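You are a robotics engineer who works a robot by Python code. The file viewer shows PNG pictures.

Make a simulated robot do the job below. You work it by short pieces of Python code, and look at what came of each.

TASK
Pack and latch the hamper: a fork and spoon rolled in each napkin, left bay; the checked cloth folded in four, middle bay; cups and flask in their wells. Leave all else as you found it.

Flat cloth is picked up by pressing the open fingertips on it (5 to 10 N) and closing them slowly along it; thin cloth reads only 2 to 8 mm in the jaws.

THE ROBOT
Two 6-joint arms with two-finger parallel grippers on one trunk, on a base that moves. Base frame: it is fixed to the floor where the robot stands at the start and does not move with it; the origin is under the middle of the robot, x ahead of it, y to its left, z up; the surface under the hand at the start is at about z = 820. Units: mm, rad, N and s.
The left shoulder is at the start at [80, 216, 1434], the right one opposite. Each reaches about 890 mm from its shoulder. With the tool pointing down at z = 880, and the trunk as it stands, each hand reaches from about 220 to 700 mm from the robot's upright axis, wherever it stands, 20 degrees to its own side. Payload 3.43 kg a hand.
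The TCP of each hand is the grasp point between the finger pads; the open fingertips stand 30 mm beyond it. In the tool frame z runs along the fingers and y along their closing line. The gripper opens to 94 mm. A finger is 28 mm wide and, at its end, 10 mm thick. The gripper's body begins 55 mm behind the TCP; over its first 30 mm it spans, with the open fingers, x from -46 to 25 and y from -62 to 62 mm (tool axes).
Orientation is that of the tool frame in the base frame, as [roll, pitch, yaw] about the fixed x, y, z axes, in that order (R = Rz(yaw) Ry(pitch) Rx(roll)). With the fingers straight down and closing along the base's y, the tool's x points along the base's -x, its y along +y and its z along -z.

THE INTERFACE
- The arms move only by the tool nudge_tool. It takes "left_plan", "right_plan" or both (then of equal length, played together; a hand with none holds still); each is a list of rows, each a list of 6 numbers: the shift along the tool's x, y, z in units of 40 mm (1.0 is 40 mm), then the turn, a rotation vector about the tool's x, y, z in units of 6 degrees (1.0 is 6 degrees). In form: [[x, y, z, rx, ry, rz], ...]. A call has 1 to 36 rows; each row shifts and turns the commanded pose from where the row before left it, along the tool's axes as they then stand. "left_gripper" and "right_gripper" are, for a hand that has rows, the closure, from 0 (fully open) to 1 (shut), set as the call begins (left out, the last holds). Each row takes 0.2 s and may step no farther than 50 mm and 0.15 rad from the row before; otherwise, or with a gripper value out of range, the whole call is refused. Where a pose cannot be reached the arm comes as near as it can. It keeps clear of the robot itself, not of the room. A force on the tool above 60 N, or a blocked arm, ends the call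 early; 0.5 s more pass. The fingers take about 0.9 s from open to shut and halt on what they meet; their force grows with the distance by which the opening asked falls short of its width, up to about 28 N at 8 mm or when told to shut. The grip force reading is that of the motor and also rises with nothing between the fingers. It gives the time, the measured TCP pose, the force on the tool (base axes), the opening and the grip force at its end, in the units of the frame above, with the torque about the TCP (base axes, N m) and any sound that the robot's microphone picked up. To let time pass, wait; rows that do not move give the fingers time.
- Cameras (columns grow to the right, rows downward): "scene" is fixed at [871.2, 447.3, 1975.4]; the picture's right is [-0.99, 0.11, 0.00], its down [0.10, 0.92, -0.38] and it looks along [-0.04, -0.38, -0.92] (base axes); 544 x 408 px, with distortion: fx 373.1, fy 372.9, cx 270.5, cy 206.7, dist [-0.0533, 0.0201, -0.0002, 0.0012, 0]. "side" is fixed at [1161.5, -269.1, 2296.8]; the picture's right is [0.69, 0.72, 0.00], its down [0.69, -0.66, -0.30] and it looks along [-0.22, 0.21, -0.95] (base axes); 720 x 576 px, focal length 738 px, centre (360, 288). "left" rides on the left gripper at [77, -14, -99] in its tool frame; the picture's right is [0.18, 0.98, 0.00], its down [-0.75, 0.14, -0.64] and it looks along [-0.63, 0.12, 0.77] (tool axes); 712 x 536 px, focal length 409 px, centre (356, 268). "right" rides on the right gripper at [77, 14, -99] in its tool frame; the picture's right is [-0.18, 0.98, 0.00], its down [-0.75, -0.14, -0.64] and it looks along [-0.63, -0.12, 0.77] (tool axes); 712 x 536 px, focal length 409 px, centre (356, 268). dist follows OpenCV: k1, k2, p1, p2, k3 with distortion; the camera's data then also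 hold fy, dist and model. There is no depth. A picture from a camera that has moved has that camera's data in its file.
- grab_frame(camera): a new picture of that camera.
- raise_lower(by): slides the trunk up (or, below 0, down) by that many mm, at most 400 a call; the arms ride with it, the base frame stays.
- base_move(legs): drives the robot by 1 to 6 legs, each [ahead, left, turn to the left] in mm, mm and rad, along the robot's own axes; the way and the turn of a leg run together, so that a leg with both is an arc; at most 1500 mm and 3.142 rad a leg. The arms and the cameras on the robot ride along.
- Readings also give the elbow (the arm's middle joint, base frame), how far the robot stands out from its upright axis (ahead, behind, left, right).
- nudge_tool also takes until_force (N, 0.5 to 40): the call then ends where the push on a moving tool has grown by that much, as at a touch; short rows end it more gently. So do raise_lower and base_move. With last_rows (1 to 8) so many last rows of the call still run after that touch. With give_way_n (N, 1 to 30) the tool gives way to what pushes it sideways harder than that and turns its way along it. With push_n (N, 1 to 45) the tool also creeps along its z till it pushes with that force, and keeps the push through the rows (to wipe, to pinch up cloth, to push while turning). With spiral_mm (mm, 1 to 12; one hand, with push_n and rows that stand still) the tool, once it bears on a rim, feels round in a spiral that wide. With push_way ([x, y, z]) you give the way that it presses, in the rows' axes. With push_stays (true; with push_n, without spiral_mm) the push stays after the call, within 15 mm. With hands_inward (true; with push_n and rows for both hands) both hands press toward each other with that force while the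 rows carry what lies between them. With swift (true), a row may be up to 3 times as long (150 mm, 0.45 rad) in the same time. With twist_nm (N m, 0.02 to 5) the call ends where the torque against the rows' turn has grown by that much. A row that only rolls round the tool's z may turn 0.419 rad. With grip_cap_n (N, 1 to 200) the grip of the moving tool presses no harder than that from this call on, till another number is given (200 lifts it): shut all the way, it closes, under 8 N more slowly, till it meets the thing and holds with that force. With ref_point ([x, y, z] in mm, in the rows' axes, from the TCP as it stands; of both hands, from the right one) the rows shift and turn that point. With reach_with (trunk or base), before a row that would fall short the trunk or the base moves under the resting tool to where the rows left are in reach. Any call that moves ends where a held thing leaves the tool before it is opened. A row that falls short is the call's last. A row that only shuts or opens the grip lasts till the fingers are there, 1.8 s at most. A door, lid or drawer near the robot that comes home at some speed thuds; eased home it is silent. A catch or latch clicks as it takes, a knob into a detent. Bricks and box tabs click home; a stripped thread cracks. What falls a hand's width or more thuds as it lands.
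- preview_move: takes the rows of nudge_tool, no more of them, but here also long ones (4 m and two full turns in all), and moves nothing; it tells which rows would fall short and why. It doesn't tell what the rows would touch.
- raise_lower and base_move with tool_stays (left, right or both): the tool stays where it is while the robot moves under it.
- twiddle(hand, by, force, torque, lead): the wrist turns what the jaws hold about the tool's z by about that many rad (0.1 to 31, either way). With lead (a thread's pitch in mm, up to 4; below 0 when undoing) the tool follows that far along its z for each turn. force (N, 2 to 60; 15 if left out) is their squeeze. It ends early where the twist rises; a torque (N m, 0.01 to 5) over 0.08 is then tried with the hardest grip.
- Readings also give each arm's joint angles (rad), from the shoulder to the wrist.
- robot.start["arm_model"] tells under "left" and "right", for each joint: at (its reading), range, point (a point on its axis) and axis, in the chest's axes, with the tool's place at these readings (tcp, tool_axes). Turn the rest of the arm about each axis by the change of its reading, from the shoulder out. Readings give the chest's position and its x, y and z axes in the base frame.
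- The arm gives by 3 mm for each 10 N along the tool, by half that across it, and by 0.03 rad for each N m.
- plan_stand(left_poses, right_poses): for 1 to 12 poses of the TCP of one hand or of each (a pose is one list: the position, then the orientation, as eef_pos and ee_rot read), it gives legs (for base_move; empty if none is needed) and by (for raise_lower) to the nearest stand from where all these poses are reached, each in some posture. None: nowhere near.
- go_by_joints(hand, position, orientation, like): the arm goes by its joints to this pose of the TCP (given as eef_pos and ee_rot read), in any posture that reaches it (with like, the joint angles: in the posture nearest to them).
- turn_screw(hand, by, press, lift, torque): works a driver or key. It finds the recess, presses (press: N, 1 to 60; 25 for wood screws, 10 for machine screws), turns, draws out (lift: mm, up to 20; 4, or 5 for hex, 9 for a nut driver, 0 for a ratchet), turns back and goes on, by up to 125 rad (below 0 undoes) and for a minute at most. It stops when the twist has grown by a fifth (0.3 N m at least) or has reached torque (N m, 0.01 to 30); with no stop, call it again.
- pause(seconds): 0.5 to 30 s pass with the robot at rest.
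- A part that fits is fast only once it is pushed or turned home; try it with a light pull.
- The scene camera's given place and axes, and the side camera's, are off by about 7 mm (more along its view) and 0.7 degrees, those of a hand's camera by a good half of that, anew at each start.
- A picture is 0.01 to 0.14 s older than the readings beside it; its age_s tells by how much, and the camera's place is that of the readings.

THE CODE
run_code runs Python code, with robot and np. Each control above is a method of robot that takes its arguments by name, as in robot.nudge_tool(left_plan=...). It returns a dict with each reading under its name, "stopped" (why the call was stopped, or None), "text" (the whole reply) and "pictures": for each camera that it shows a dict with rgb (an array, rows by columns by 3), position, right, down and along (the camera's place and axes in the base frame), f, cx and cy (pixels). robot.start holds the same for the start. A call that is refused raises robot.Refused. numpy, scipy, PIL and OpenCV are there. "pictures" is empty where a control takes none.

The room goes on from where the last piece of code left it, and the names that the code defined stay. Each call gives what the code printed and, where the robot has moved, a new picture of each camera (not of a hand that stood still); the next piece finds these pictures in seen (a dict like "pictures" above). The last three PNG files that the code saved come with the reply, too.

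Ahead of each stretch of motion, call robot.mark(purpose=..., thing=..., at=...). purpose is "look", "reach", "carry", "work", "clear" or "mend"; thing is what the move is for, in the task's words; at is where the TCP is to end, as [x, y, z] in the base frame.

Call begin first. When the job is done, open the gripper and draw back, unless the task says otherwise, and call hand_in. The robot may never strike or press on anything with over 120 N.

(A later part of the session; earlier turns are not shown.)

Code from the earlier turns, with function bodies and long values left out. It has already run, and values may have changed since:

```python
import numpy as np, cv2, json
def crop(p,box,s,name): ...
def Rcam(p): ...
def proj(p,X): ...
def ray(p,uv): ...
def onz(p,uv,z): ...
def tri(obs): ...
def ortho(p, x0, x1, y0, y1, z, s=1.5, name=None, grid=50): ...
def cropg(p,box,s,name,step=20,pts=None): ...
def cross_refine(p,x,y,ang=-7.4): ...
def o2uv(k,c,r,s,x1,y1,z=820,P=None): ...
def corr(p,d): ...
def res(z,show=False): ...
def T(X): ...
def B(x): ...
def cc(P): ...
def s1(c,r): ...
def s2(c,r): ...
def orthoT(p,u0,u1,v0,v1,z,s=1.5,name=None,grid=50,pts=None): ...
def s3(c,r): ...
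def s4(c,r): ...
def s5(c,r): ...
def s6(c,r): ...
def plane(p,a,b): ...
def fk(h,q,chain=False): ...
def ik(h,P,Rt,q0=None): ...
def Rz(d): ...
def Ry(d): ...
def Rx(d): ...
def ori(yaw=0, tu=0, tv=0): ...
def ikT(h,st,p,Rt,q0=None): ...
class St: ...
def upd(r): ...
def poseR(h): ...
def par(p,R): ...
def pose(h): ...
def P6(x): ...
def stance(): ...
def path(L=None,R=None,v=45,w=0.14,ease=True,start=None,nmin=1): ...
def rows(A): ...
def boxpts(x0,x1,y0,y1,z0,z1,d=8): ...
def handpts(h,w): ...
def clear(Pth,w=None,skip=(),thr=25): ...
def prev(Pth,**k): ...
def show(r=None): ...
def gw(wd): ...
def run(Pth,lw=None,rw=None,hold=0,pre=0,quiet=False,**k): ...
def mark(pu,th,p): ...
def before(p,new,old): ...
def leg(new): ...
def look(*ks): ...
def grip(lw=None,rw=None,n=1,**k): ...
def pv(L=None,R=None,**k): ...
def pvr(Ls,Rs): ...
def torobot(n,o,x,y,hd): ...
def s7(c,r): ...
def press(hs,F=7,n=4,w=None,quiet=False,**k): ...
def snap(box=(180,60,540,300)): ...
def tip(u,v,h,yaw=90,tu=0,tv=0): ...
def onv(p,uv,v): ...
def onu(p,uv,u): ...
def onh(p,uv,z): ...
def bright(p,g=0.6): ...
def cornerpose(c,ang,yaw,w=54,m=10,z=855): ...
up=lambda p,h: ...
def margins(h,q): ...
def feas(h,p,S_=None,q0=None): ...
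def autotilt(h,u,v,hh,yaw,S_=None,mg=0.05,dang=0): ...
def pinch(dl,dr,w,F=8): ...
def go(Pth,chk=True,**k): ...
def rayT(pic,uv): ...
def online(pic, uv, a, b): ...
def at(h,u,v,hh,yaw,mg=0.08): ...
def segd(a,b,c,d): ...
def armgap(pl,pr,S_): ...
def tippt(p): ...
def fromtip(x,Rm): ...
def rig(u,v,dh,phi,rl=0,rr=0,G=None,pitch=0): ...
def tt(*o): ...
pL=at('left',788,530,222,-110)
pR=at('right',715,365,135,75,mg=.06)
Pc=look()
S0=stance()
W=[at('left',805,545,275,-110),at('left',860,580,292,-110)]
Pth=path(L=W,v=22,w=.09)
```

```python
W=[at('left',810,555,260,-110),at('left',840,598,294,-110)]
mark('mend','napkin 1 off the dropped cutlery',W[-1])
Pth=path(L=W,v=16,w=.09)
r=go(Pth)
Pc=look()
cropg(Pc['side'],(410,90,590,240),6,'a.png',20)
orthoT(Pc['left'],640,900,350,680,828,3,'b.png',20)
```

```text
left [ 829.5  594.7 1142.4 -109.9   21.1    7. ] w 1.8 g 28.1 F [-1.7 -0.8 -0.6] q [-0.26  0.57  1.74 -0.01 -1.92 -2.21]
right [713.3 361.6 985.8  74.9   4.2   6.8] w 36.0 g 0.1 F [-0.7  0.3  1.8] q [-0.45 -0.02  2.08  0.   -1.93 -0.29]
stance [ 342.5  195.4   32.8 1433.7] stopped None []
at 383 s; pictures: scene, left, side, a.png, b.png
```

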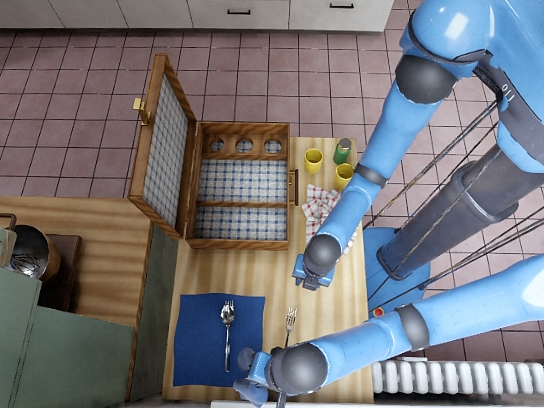

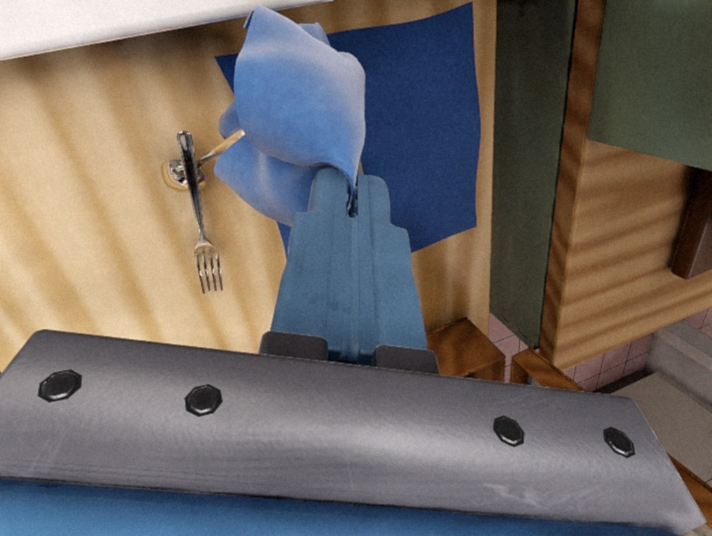

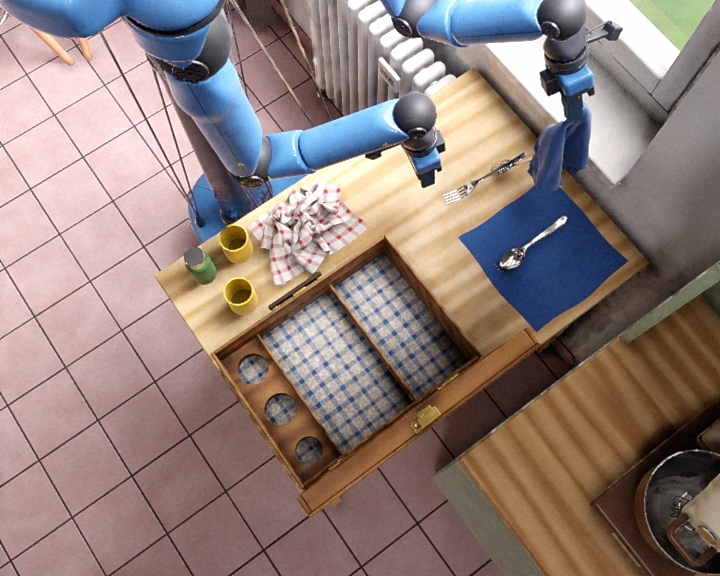

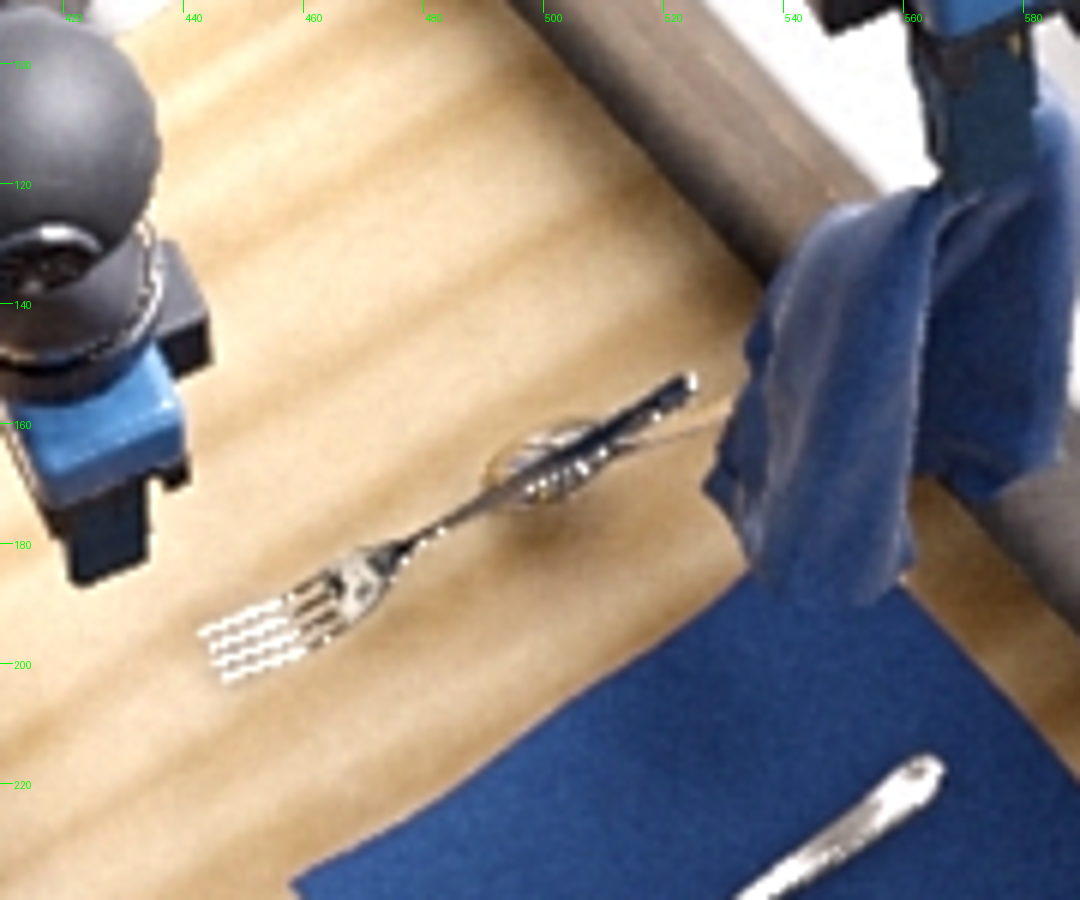

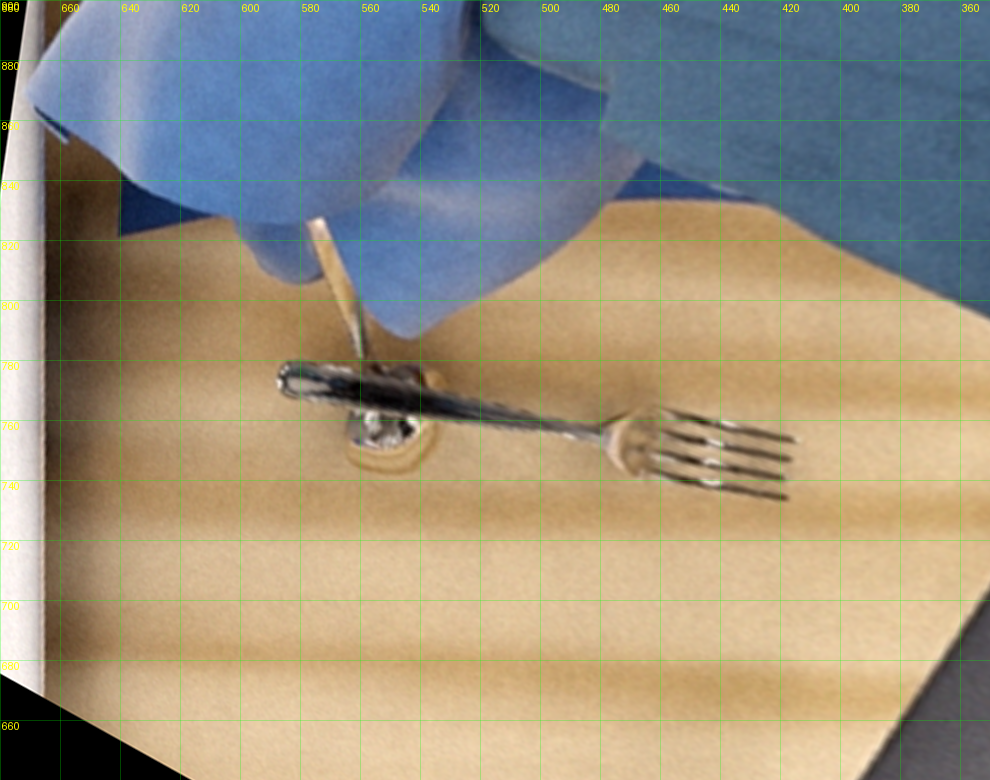

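```python
L_,R_,Ss,Sc=Pc['left'],Pc['right'],Pc['side'],Pc['scene']
print('bowl',tt((L_,(182,174)),(Ss,(501,166))))
print('fork end',tt((L_,(183,131)),(Ss,(525,152))))
print('tines',tt((L_,(212,291)),(Ss,(444.5,198.5))))
print('fork neck',tt((L_,(202,237)),(Ss,(478,180))))
cropg(bright(L_,.8),(140,0,400,310),3.6,'a.png',20)
cropg(bright(R_,.7),(200,120,520,380),3.4,'b.png',20)
cropg(bright(Ss,.7),(470,100,600,210),9,'c.png',10)
```

```text
bowl (array([760.4, 553.6, 844. ]), array([1.1, 1.1]))
fork end (array([777.3, 596.4, 886.1]), array([1.3, 1.3]))
tines (array([741.9, 413.9, 823. ]), array([0.4, 0.4]))
fork neck (array([757.1, 490.4, 847.4]), array([0.1, 0.1]))
at 383 s; pictures: a.png, b.png, c.png
```

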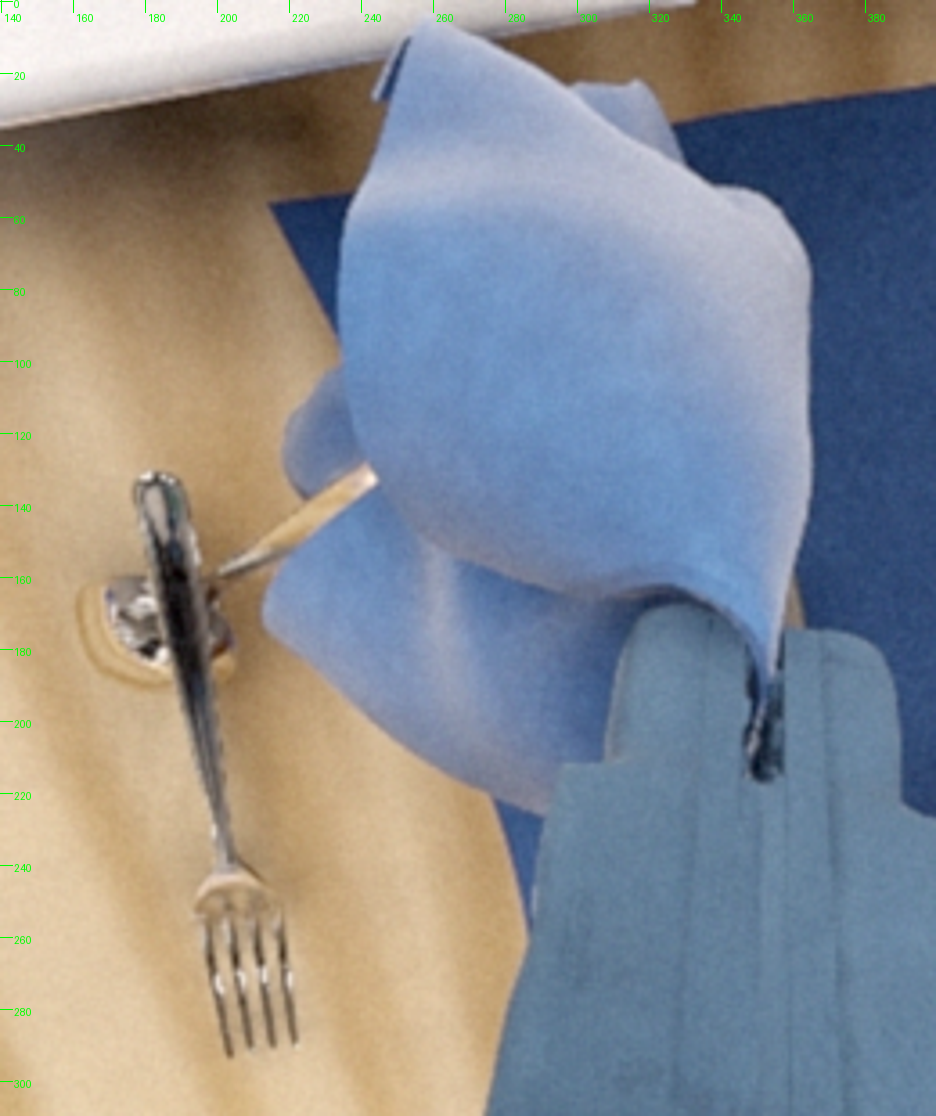

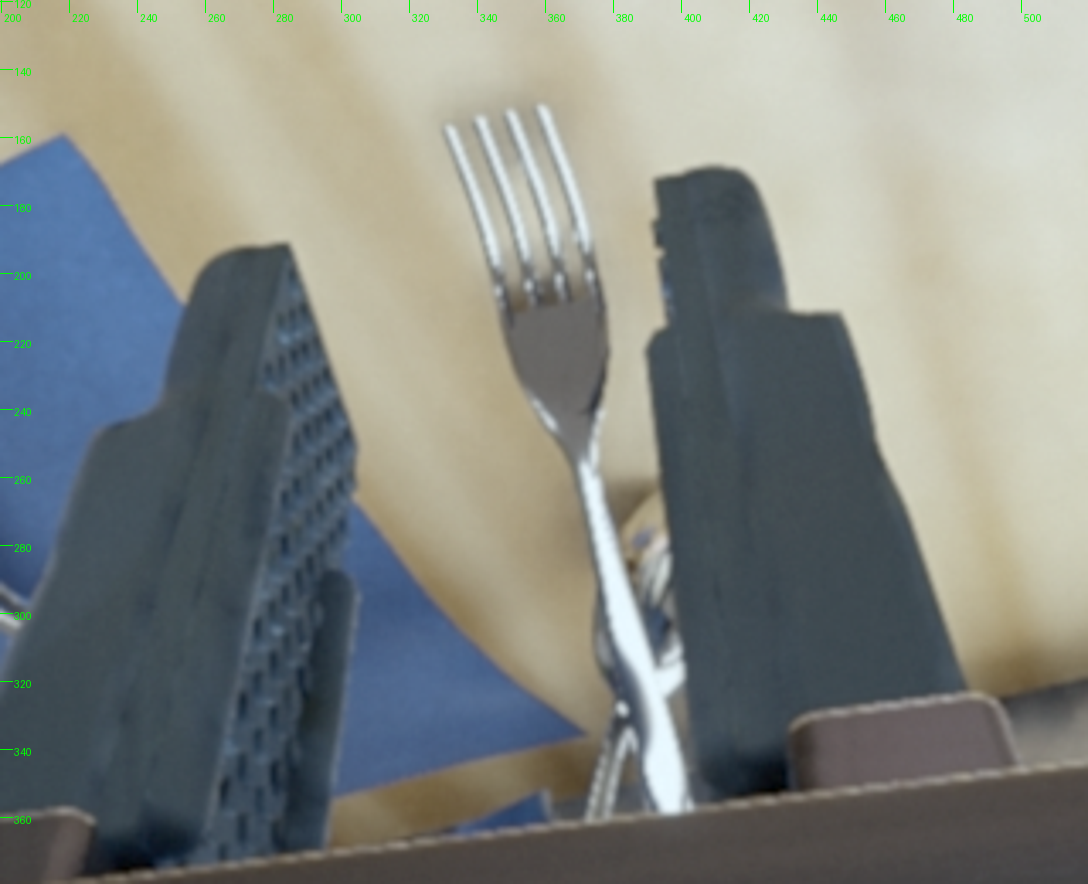

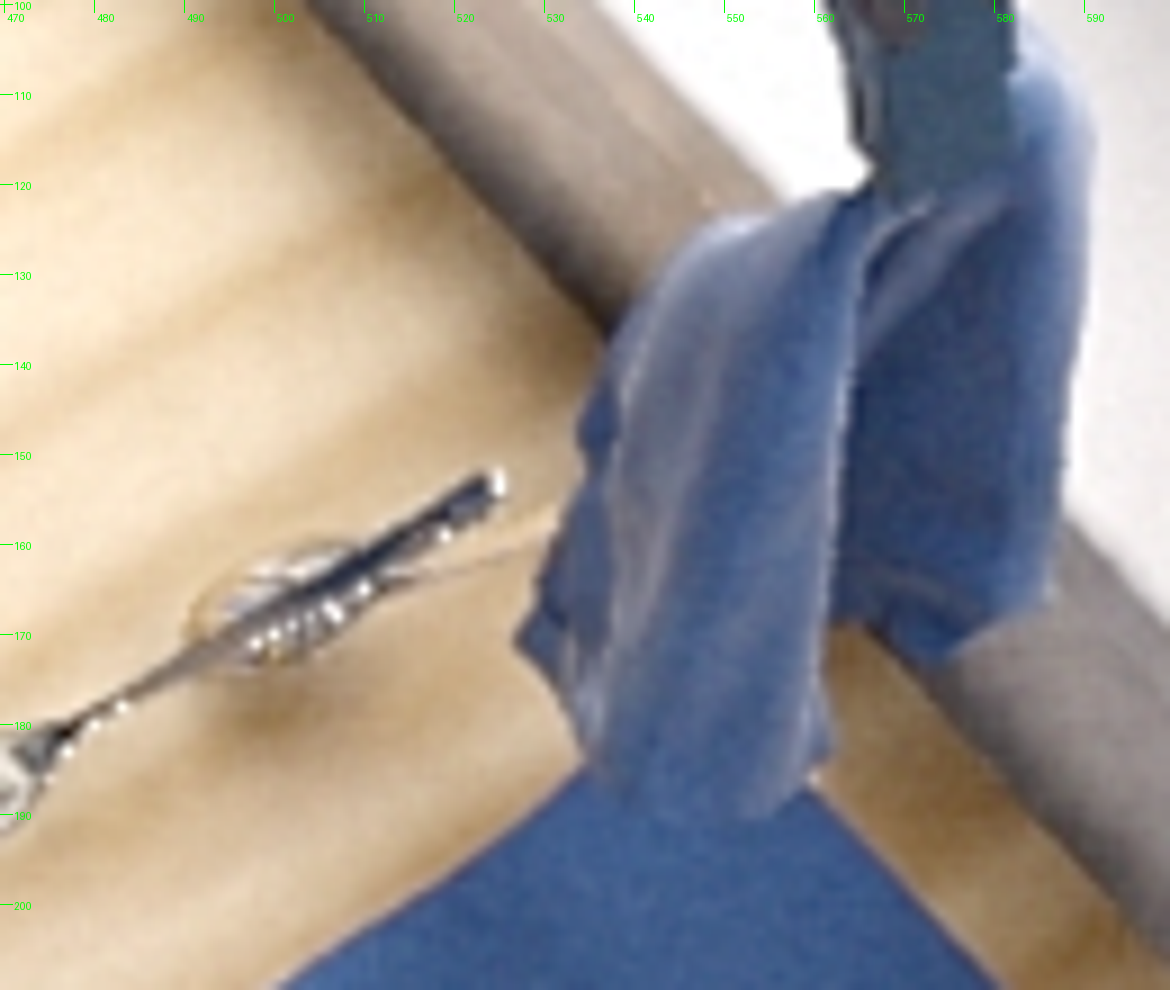

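```python
print('neck',tt((L_,(202,237)),(Ss,(478,180)),(R_,(371,256))))
print('tines',tt((L_,(212,291)),(Ss,(444.5,198.5)),(R_,(345,153))))
a=np.array([742,414,823.]); b=np.array([777.3,596.4,886]); d=(b-a)/np.linalg.norm(b-a); print(np.linalg.norm(b-a))
g=a+d*92; g[2]-=1; print(g)
az=np.degrees(np.arctan2(d[1],d[0])); sl=np.degrees(np.arcsin(d[2])); print(az,sl)
Rm=Rz(az-90)@ori(90,0,sl)
pg=fromtip(g+9*Rm[:,2],Rm); pa=fromtip(g-35*Rm[:,2],Rm); print(np.round(pg,1),np.round(pa,1))
print(armgap(pose('left'),pg,stance()),armgap(pose('left'),pa,stance()))
Pth=path(R=[pa,pg],v=32); prev(Pth)
print(proj(L_,B(g)),proj(Ss,B(g)),proj(R_,B(g)))
```

```text
neck (array([758.7, 490.3, 850.5]), array([1.8, 1.4, 2.1]))
tines (array([743.5, 413.8, 825.2]), array([1.6, 1.5, 2.4]))
196.1755591300812
[758.55455967 499.53970777 851.54496486]
79.04691406689979 18.73193706567044
[757.3 492.9 871.4  78.5   3.7  18.4] [754.6 479.  913.1  78.5   3.7  18.4]
(209, np.float64(0.0), np.float64(0.0), np.float64(0.09), np.float64(0.7), np.float64(-0.47), np.float64(-2.21)) (191, np.float64(0.0), np.float64(0.0), np.float64(0.09), np.float64(0.55), np.float64(-0.46), np.float64(-2.21))
rows 8 | every row is in reach
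clear {('right', 'finger', 'table'): (19, 8)}
[[200.24901961 230.20499539]] [[482.01126603 177.43389373]] [[378.35338414 263.06751245]]
at 383 s; pictures: scene, side
```

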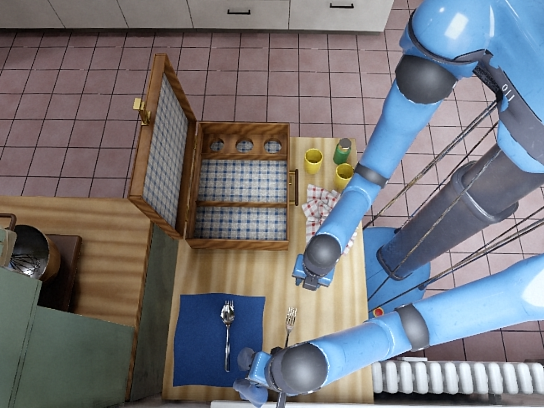

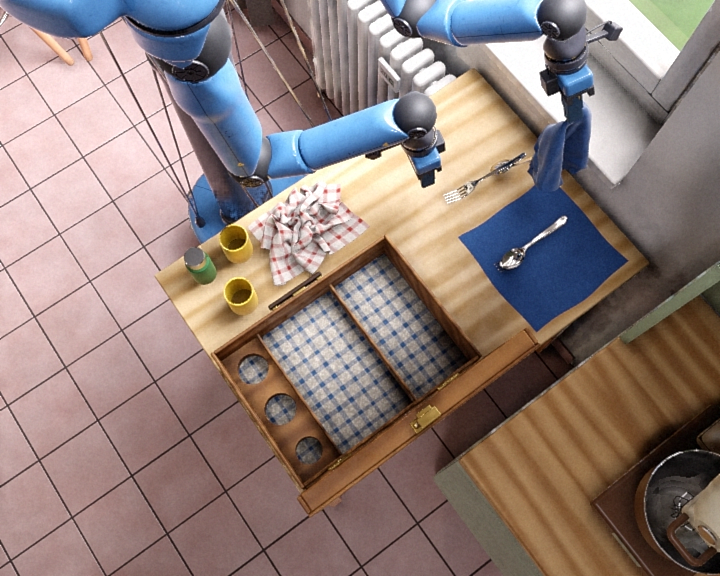

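```python
pg=fromtip(g+np.array([1,0,1])+9*Rm[:,2],Rm); pa=fromtip(g+np.array([1,0,1])-35*Rm[:,2],Rm)
mark('mend','fork of napkin 1',pg)
r=go(path(R=[pa,pg],v=32),rw=30,quiet=True)
r=grip(rw=0,grip_cap_n=22)
Pc=look()
cropg(Pc['side'],(410,90,590,240),6,'a.png',20)
```

```text
left [ 828.6  595.  1142.8 -109.9   21.1    7. ] w 1.8 g 28.1 F [-1.5 -0.7 -0.9] q [-0.26  0.56  1.74 -0.01 -1.92 -2.21]
right [758.1 493.  872.1  78.4   3.6  18.2] w 10.1 g 20.2 F [-2.4 -0.2 -0.2] q [-0.46  0.21  1.41  0.11 -1.32 -0.35]
stance [ 342.4  195.5   32.8 1433.7] stopped None []
at 386 s; pictures: scene, right, side, a.png
```

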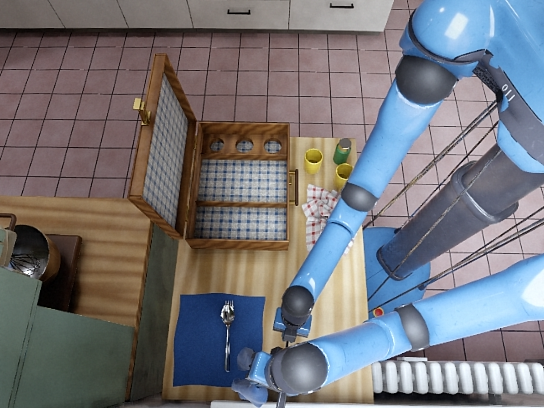

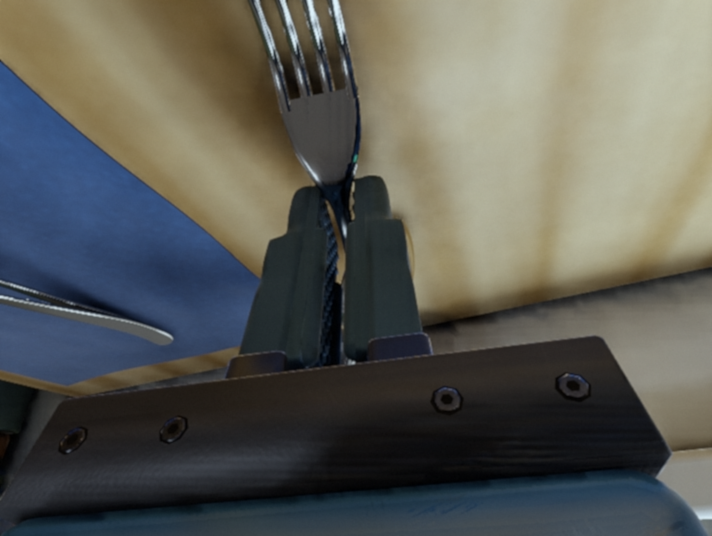

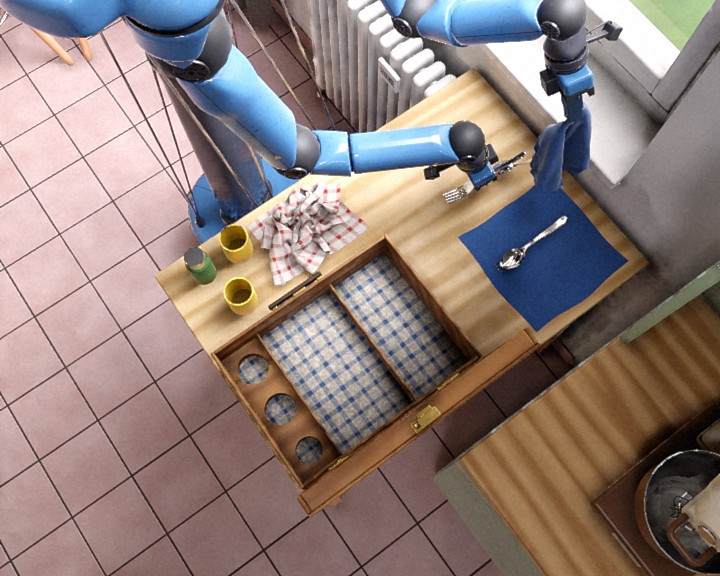

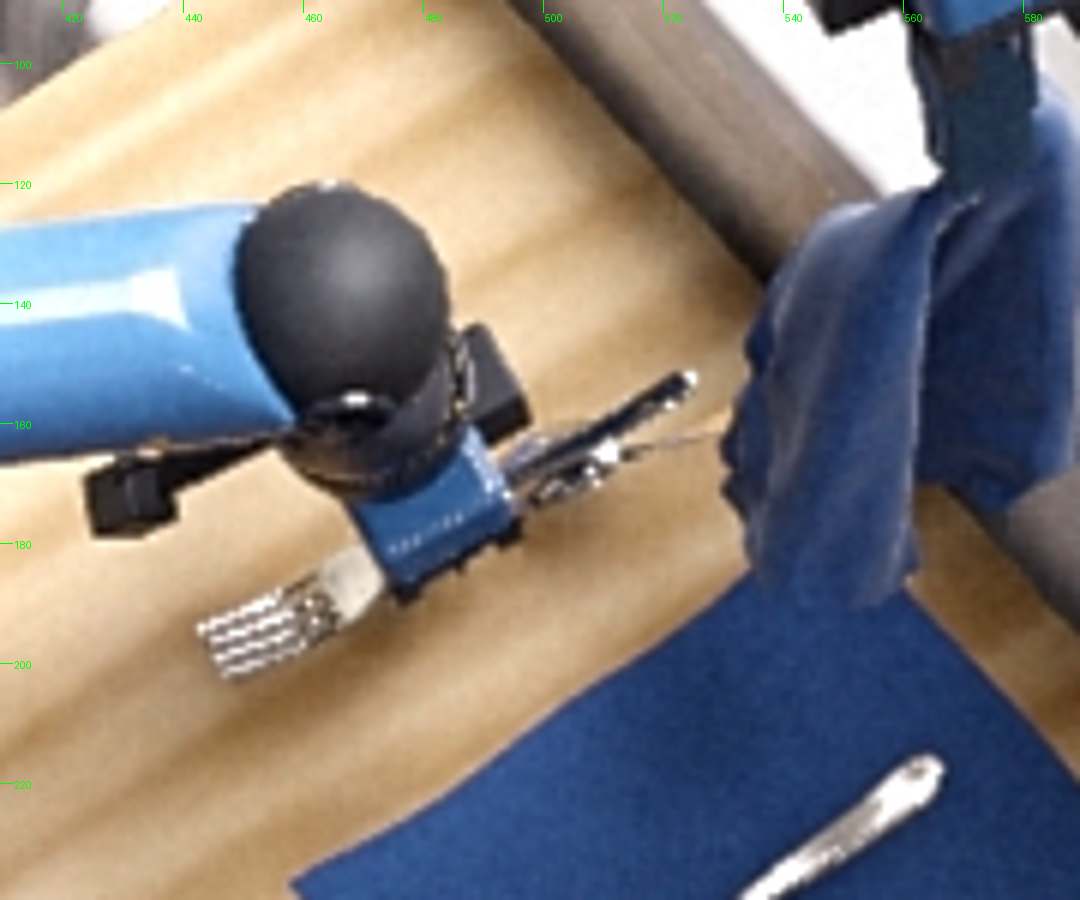

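```python
W=[tip(748,445,38,76,2,12),tip(820,372,42,38,0,3),tip(905,343,22,3,0,0),tip(912,342,1.5,0,0,0)]
mark('mend','fork of napkin 1, set aside',W[-1])
Pth=path(R=W,v=36,w=.14); prev(Pth)
r=go(Pth,hold=1)
Pc=look()
cropg(Pc['side'],(400,90,600,320),4.5,'a.png',20)
```

```text
rows 13 | every row is in reach
clear {('right', 'finger', 'table'): (2, 13)}
left [ 828.2  594.7 1143.1 -109.9   21.2    7. ] w 1.8 g 28.5 F [-1.4 -0.4 -0.3] q [-0.26  0.56  1.74 -0.01 -1.92 -2.21]
right [912.5 341.7 853.3  -0.1   0.4   0.4] w 9.7 g 18.2 F [-0.8  0.7  3.3] q [-0.06  0.36  1.17  0.   -1.52  0.63]
stance [ 341.8  195.3   32.8 1433.8] stopped None []
at 390 s; pictures: scene, right, side, a.png
```

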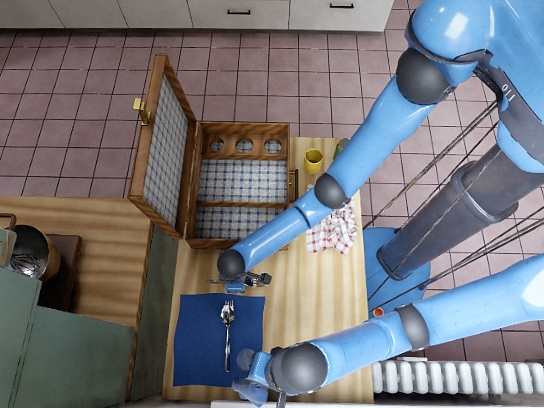

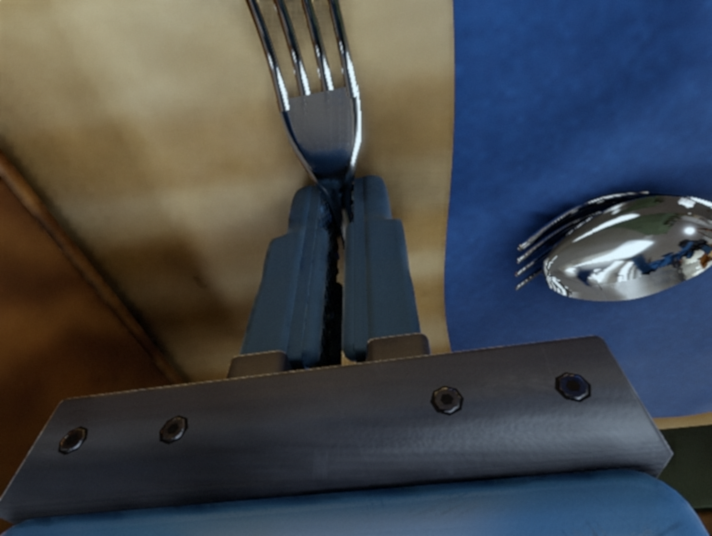

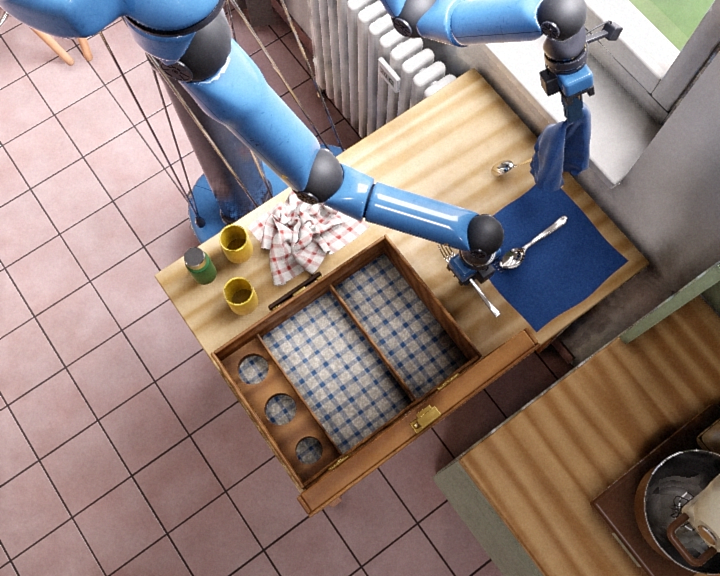

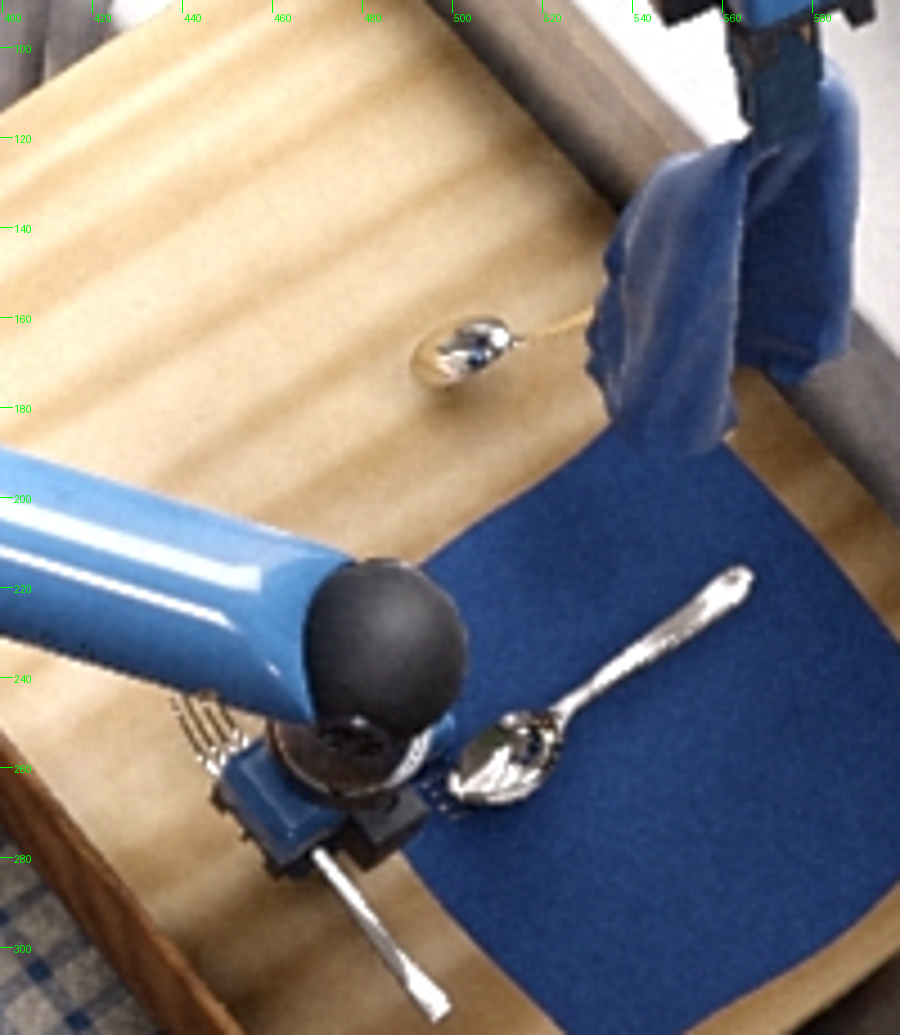

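```python
L_,R_,Ss,Sc=Pc['left'],Pc['right'],Pc['side'],Pc['scene']
cropg(bright(L_,.8),(140,90,290,220),7,'a.png',10)
cropg(bright(Ss,.8),(480,135,560,195),13,'b.png',5)
```

```text
at 390 s; pictures: a.png, b.png
```

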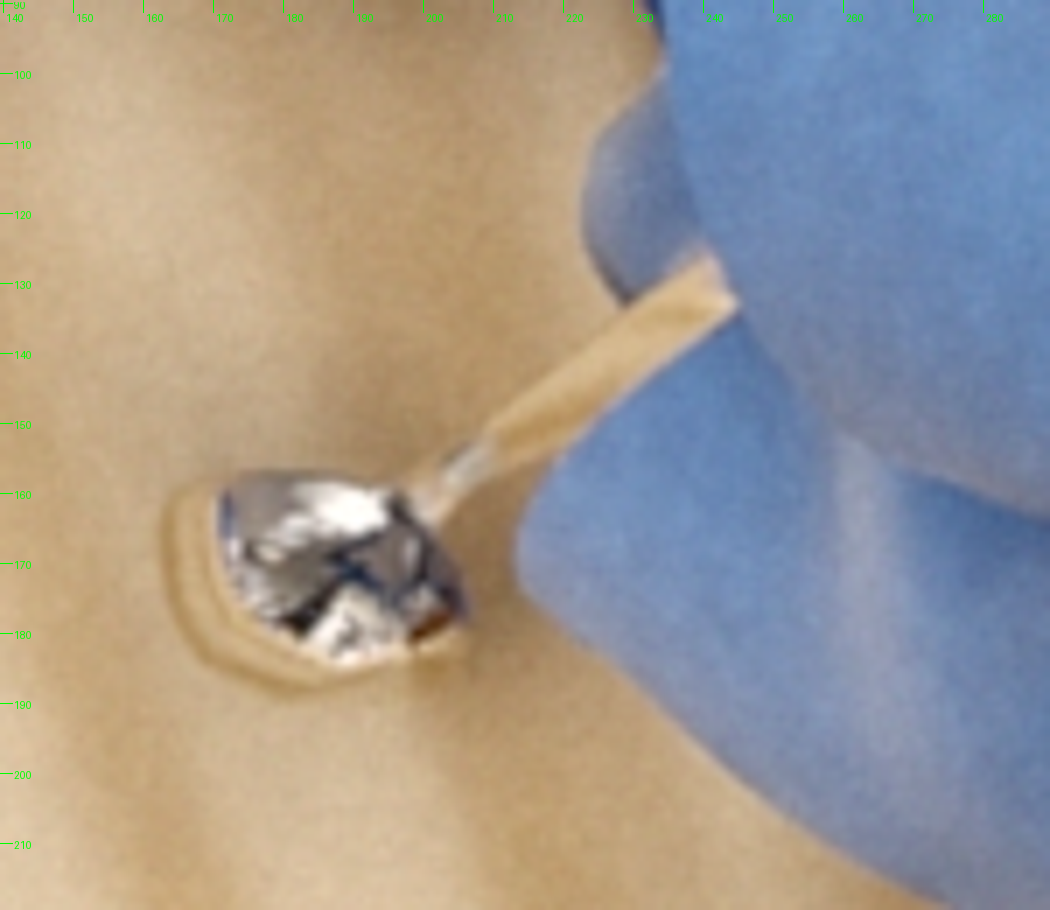

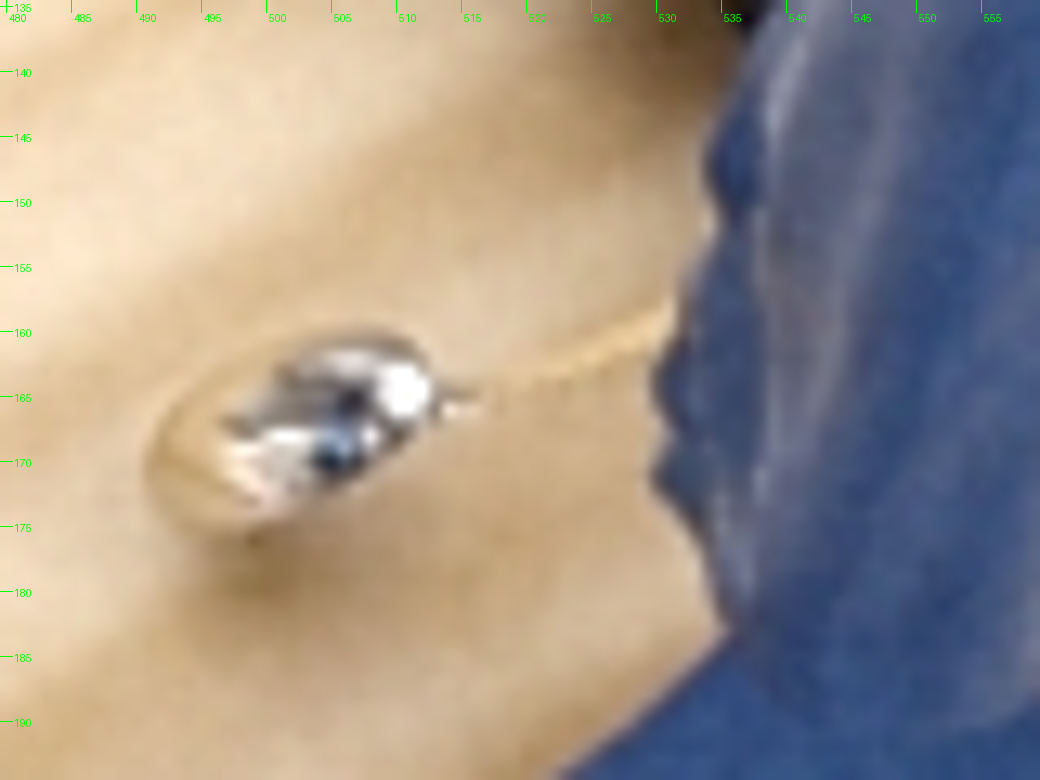

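```python
print('tip',tt((L_,(168,182)),(Ss,(492,173.5))), np.round(onh(L_,(168,182),822)),np.round(onh(Ss,(492,173.5),822)))
print('neck',tt((L_,(199,162)),(Ss,(513.5,165))))
# handle line: planes through both views
def plane(p,a,b):
    n=np.cross(ray(p,a),ray(p,b)); return n/np.linalg.norm(n)
n1=plane(L_,(210,153),(242,130)); n2=plane(Ss,(521,163.3),(531,159.3))
d=T(np.cross(n1,n2)); d*=np.sign(d[2]); d/=np.linalg.norm(d); print('handle dir',d)
for uv in[(199,162),(210,153),(225,142),(242,130)]:
    r_=ray(L_,uv); t=(Ss['position']-L_['position'])@n2/(r_@n2); print(uv,np.round(T(L_['position']+t*r_),1))
```

```text
tip (array([746.8, 541.6, 808.2]), array([4.5, 4.5])) [744. 544. 822.] [755. 536. 822.]
neck (array([780.3, 566. , 867. ]), array([0.3, 0.3]))
handle dir [0.40661001 0.33994377 0.84800149]
(199, 162) [780.2 564.7 861.1]
(210, 153) [792.4 575.6 886.1]
(225, 142) [806.3 587.3 915.1]
(242, 130) [819.6 598.3 942.8]
at 390 s; pictures: none, as the robot has not moved
```

```python
gS=np.array([785.5,569.5,873.5]); RS=Rz(40-90)@ori(90,0,50)
pg=fromtip(gS+9*RS[:,2],RS); pa=fromtip(gS-38*RS[:,2],RS); print(np.round(pg,1),np.round(pa,1))
print(armgap(pose('left'),pg,stance()),armgap(pose('left'),pa,stance()))
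W=[tip(908,343,34,3,0,0),tip(830,420,62,22,14,12),pa]
Pth=path(R=W,v=42); prev(Pth,w={'right':28})
for p in Pth['right'][::3]: print(np.round(p),armgap(pose('left'),p,stance()))
print(tt((L_,(213,167)),(Ss,(529.5,171))))
```

```text
[773.2 559.2 887.   28.3  42.4  29.5] [745.6 536.  917.2  28.3  42.4  29.5]
(184, np.float64(0.0), np.float64(0.0), np.float64(0.09), np.float64(1.18), np.float64(-0.69), np.float64(-2.21)) (155, np.float64(0.0), np.float64(0.0), np.float64(0.09), np.float64(1.07), np.float64(-0.74), np.float64(-2.21))
rows 10 | every row is in reach
clear {('right', 'finger', 'table'): (3, 0)}
[913. 342. 853.  -0.   0.   0.] (303, np.float64(0.0), np.float64(0.0), np.float64(0.09), np.float64(0.49), np.float64(-0.06), np.float64(-2.21))
[868. 372. 904.  14.   5.   5.] (254, np.float64(0.0), np.float64(0.0), np.float64(0.09), np.float64(0.39), np.float64(-0.17), np.float64(-2.21))
[798. 444. 914.  25.  21.  17.] (206, np.float64(0.0), np.float64(0.0), np.float64(0.09), np.float64(0.69), np.float64(-0.44), np.float64(-2.21))
[750. 525. 917.  28.  40.  28.] (157, np.float64(0.0), np.float64(0.0), np.float64(0.09), np.float64(1.03), np.float64(-0.71), np.float64(-2.21))
(array([804. , 569.5, 890.9]), array([13.6, 13.6]))
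at 390 s; pictures: scene, side
```

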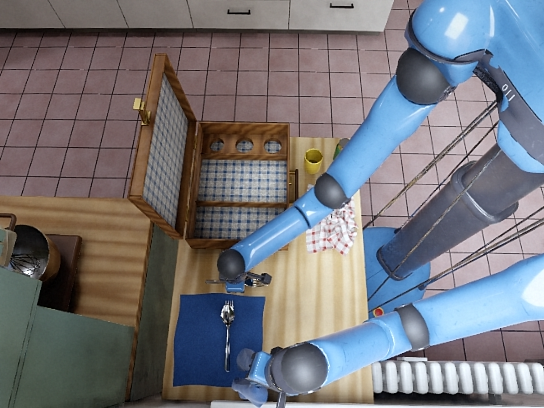

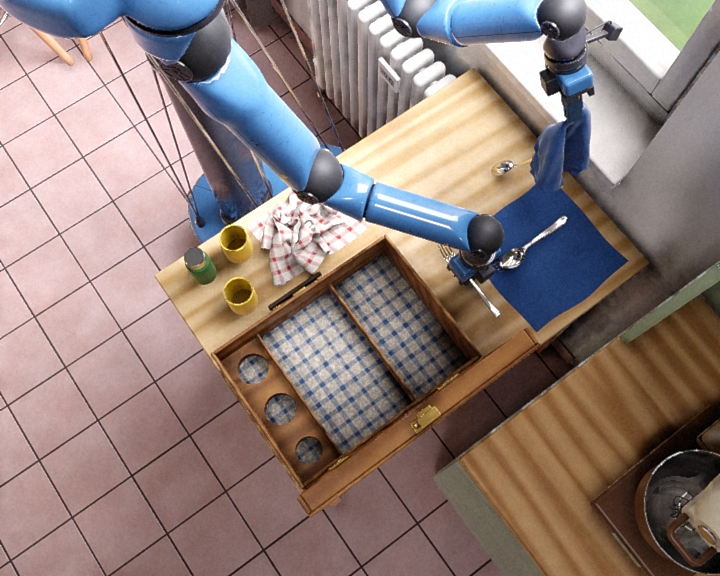

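```python
mark('mend','spoon caught in napkin 1',pg)
r=go(Pth,rw=28,pre=2,grip_cap_n=200)
Pc=look()
L_,R_,Ss,Sc=Pc['left'],Pc['right'],Pc['side'],Pc['scene']
pts=[proj(R_,B(x))[0] for x in([750,540,822],[780,565,863],gS,[806,587,915],[820,598,943])]
cropg(bright(R_,.7),(0,0,712,536),1.6,'a.png',50,pts=pts)
cropg(Pc['side'],(400,90,600,320),4.5,'b.png',20)
```

```text
left [ 828.8  594.9 1142.7 -109.9   21.1    7. ] w 1.8 g 28.0 F [-1.4 -0.8 -0.4] q [-0.26  0.56  1.74 -0.01 -1.92 -2.21]
right [745.1 536.7 916.1  28.4  42.   29.5] w 27.7 g 0.0 F [-0.6 -0.9 -2.2] q [-0.74  0.1   1.5  -0.58 -0.92  0.81]
stance [ 342.7  195.4   32.8 1433.7] stopped None []
at 393 s; pictures: scene, right, side, a.png, b.png
```

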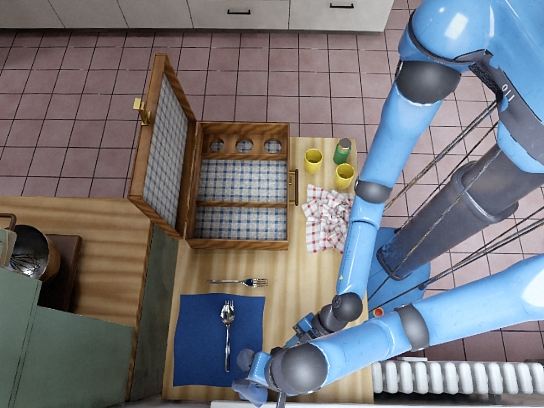

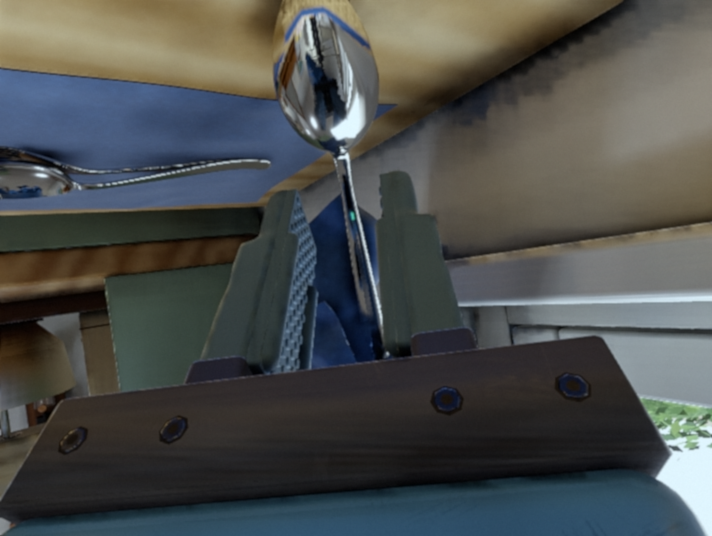

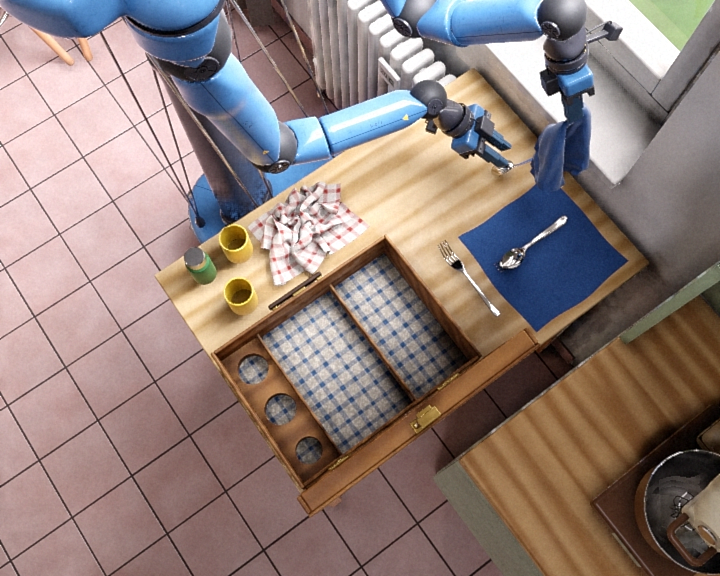

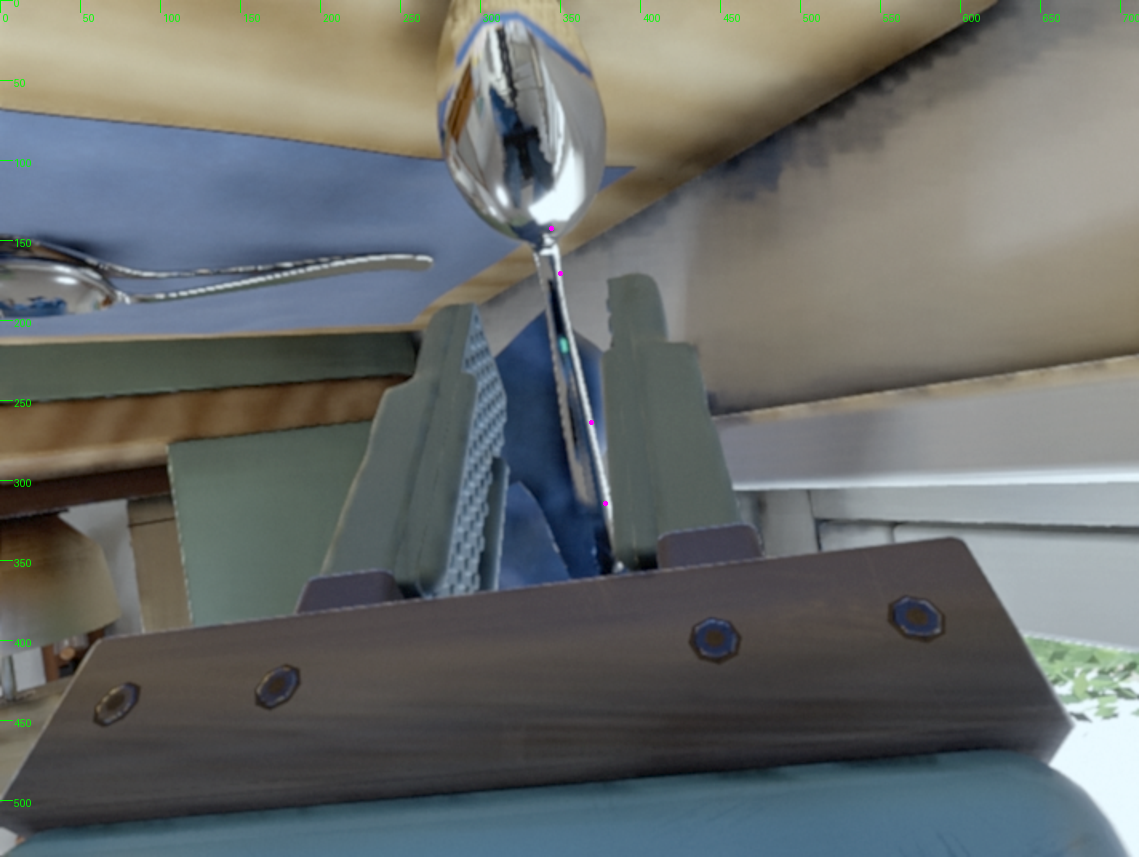

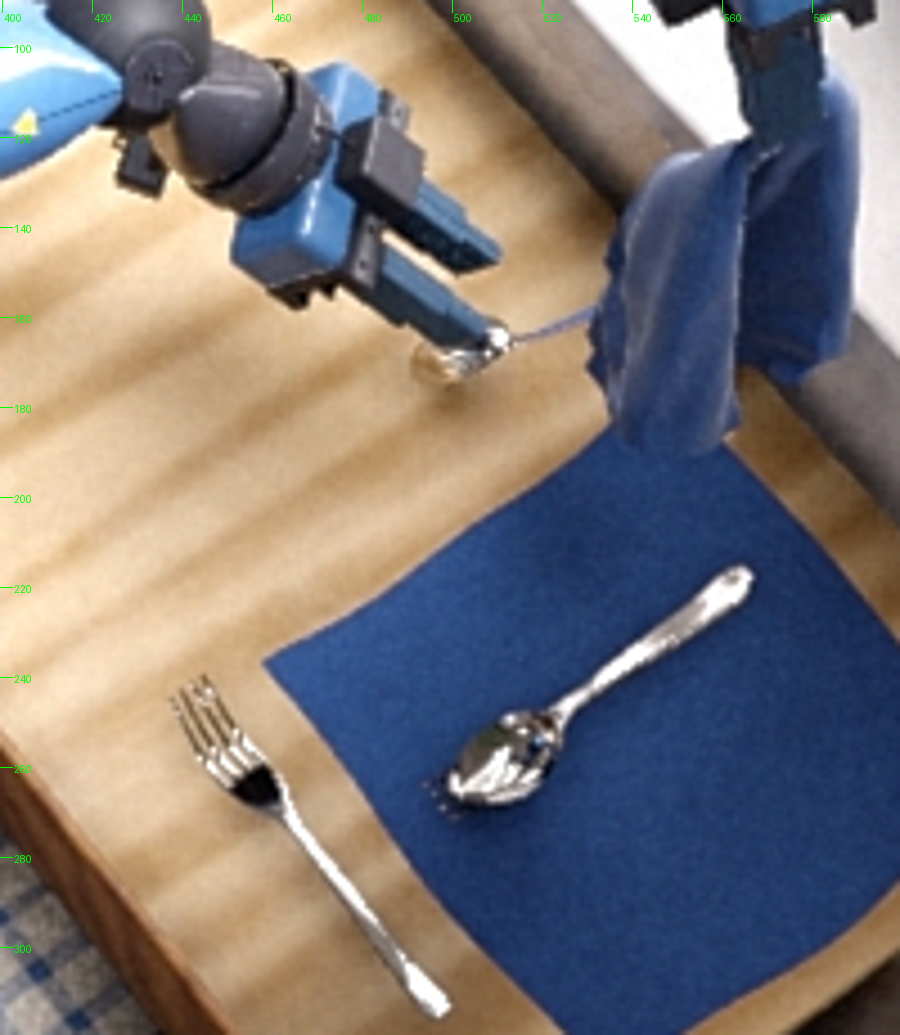

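```python
gS=np.array([788,570.5,878]); pg=fromtip(gS+9*RS[:,2],RS)
r=go(path(R=[pg],v=24),quiet=True)
r=grip(rw=0,grip_cap_n=200)
pL=at('left',885,618,335,-110); print(np.round(pL))
Pth=path(L=[pL],v=12); prev(Pth)
Pc=look()
cropg(Pc['side'],(420,70,620,240),5,'b.png',20)
```

```text
left [ 828.7  595.  1142.7 -109.9   21.1    7. ] w 1.8 g 27.6 F [-1.5 -0.8 -0.5] q [-0.26  0.56  1.74 -0.01 -1.92 -2.21]
right [775.5 560.1 891.5  28.4  42.5  29.4] w 5.8 g 27.9 F [-1.2 -0.7 -0.3] q [-0.69  0.2   1.29 -0.61 -0.8   0.84]
stance [ 342.4  195.5   32.8 1433.7] stopped None []
[ 874.  614. 1184. -110.   21.    7.]
rows 7 | every row is in reach
clear {}
at 396 s; pictures: scene, right, side, b.png
```

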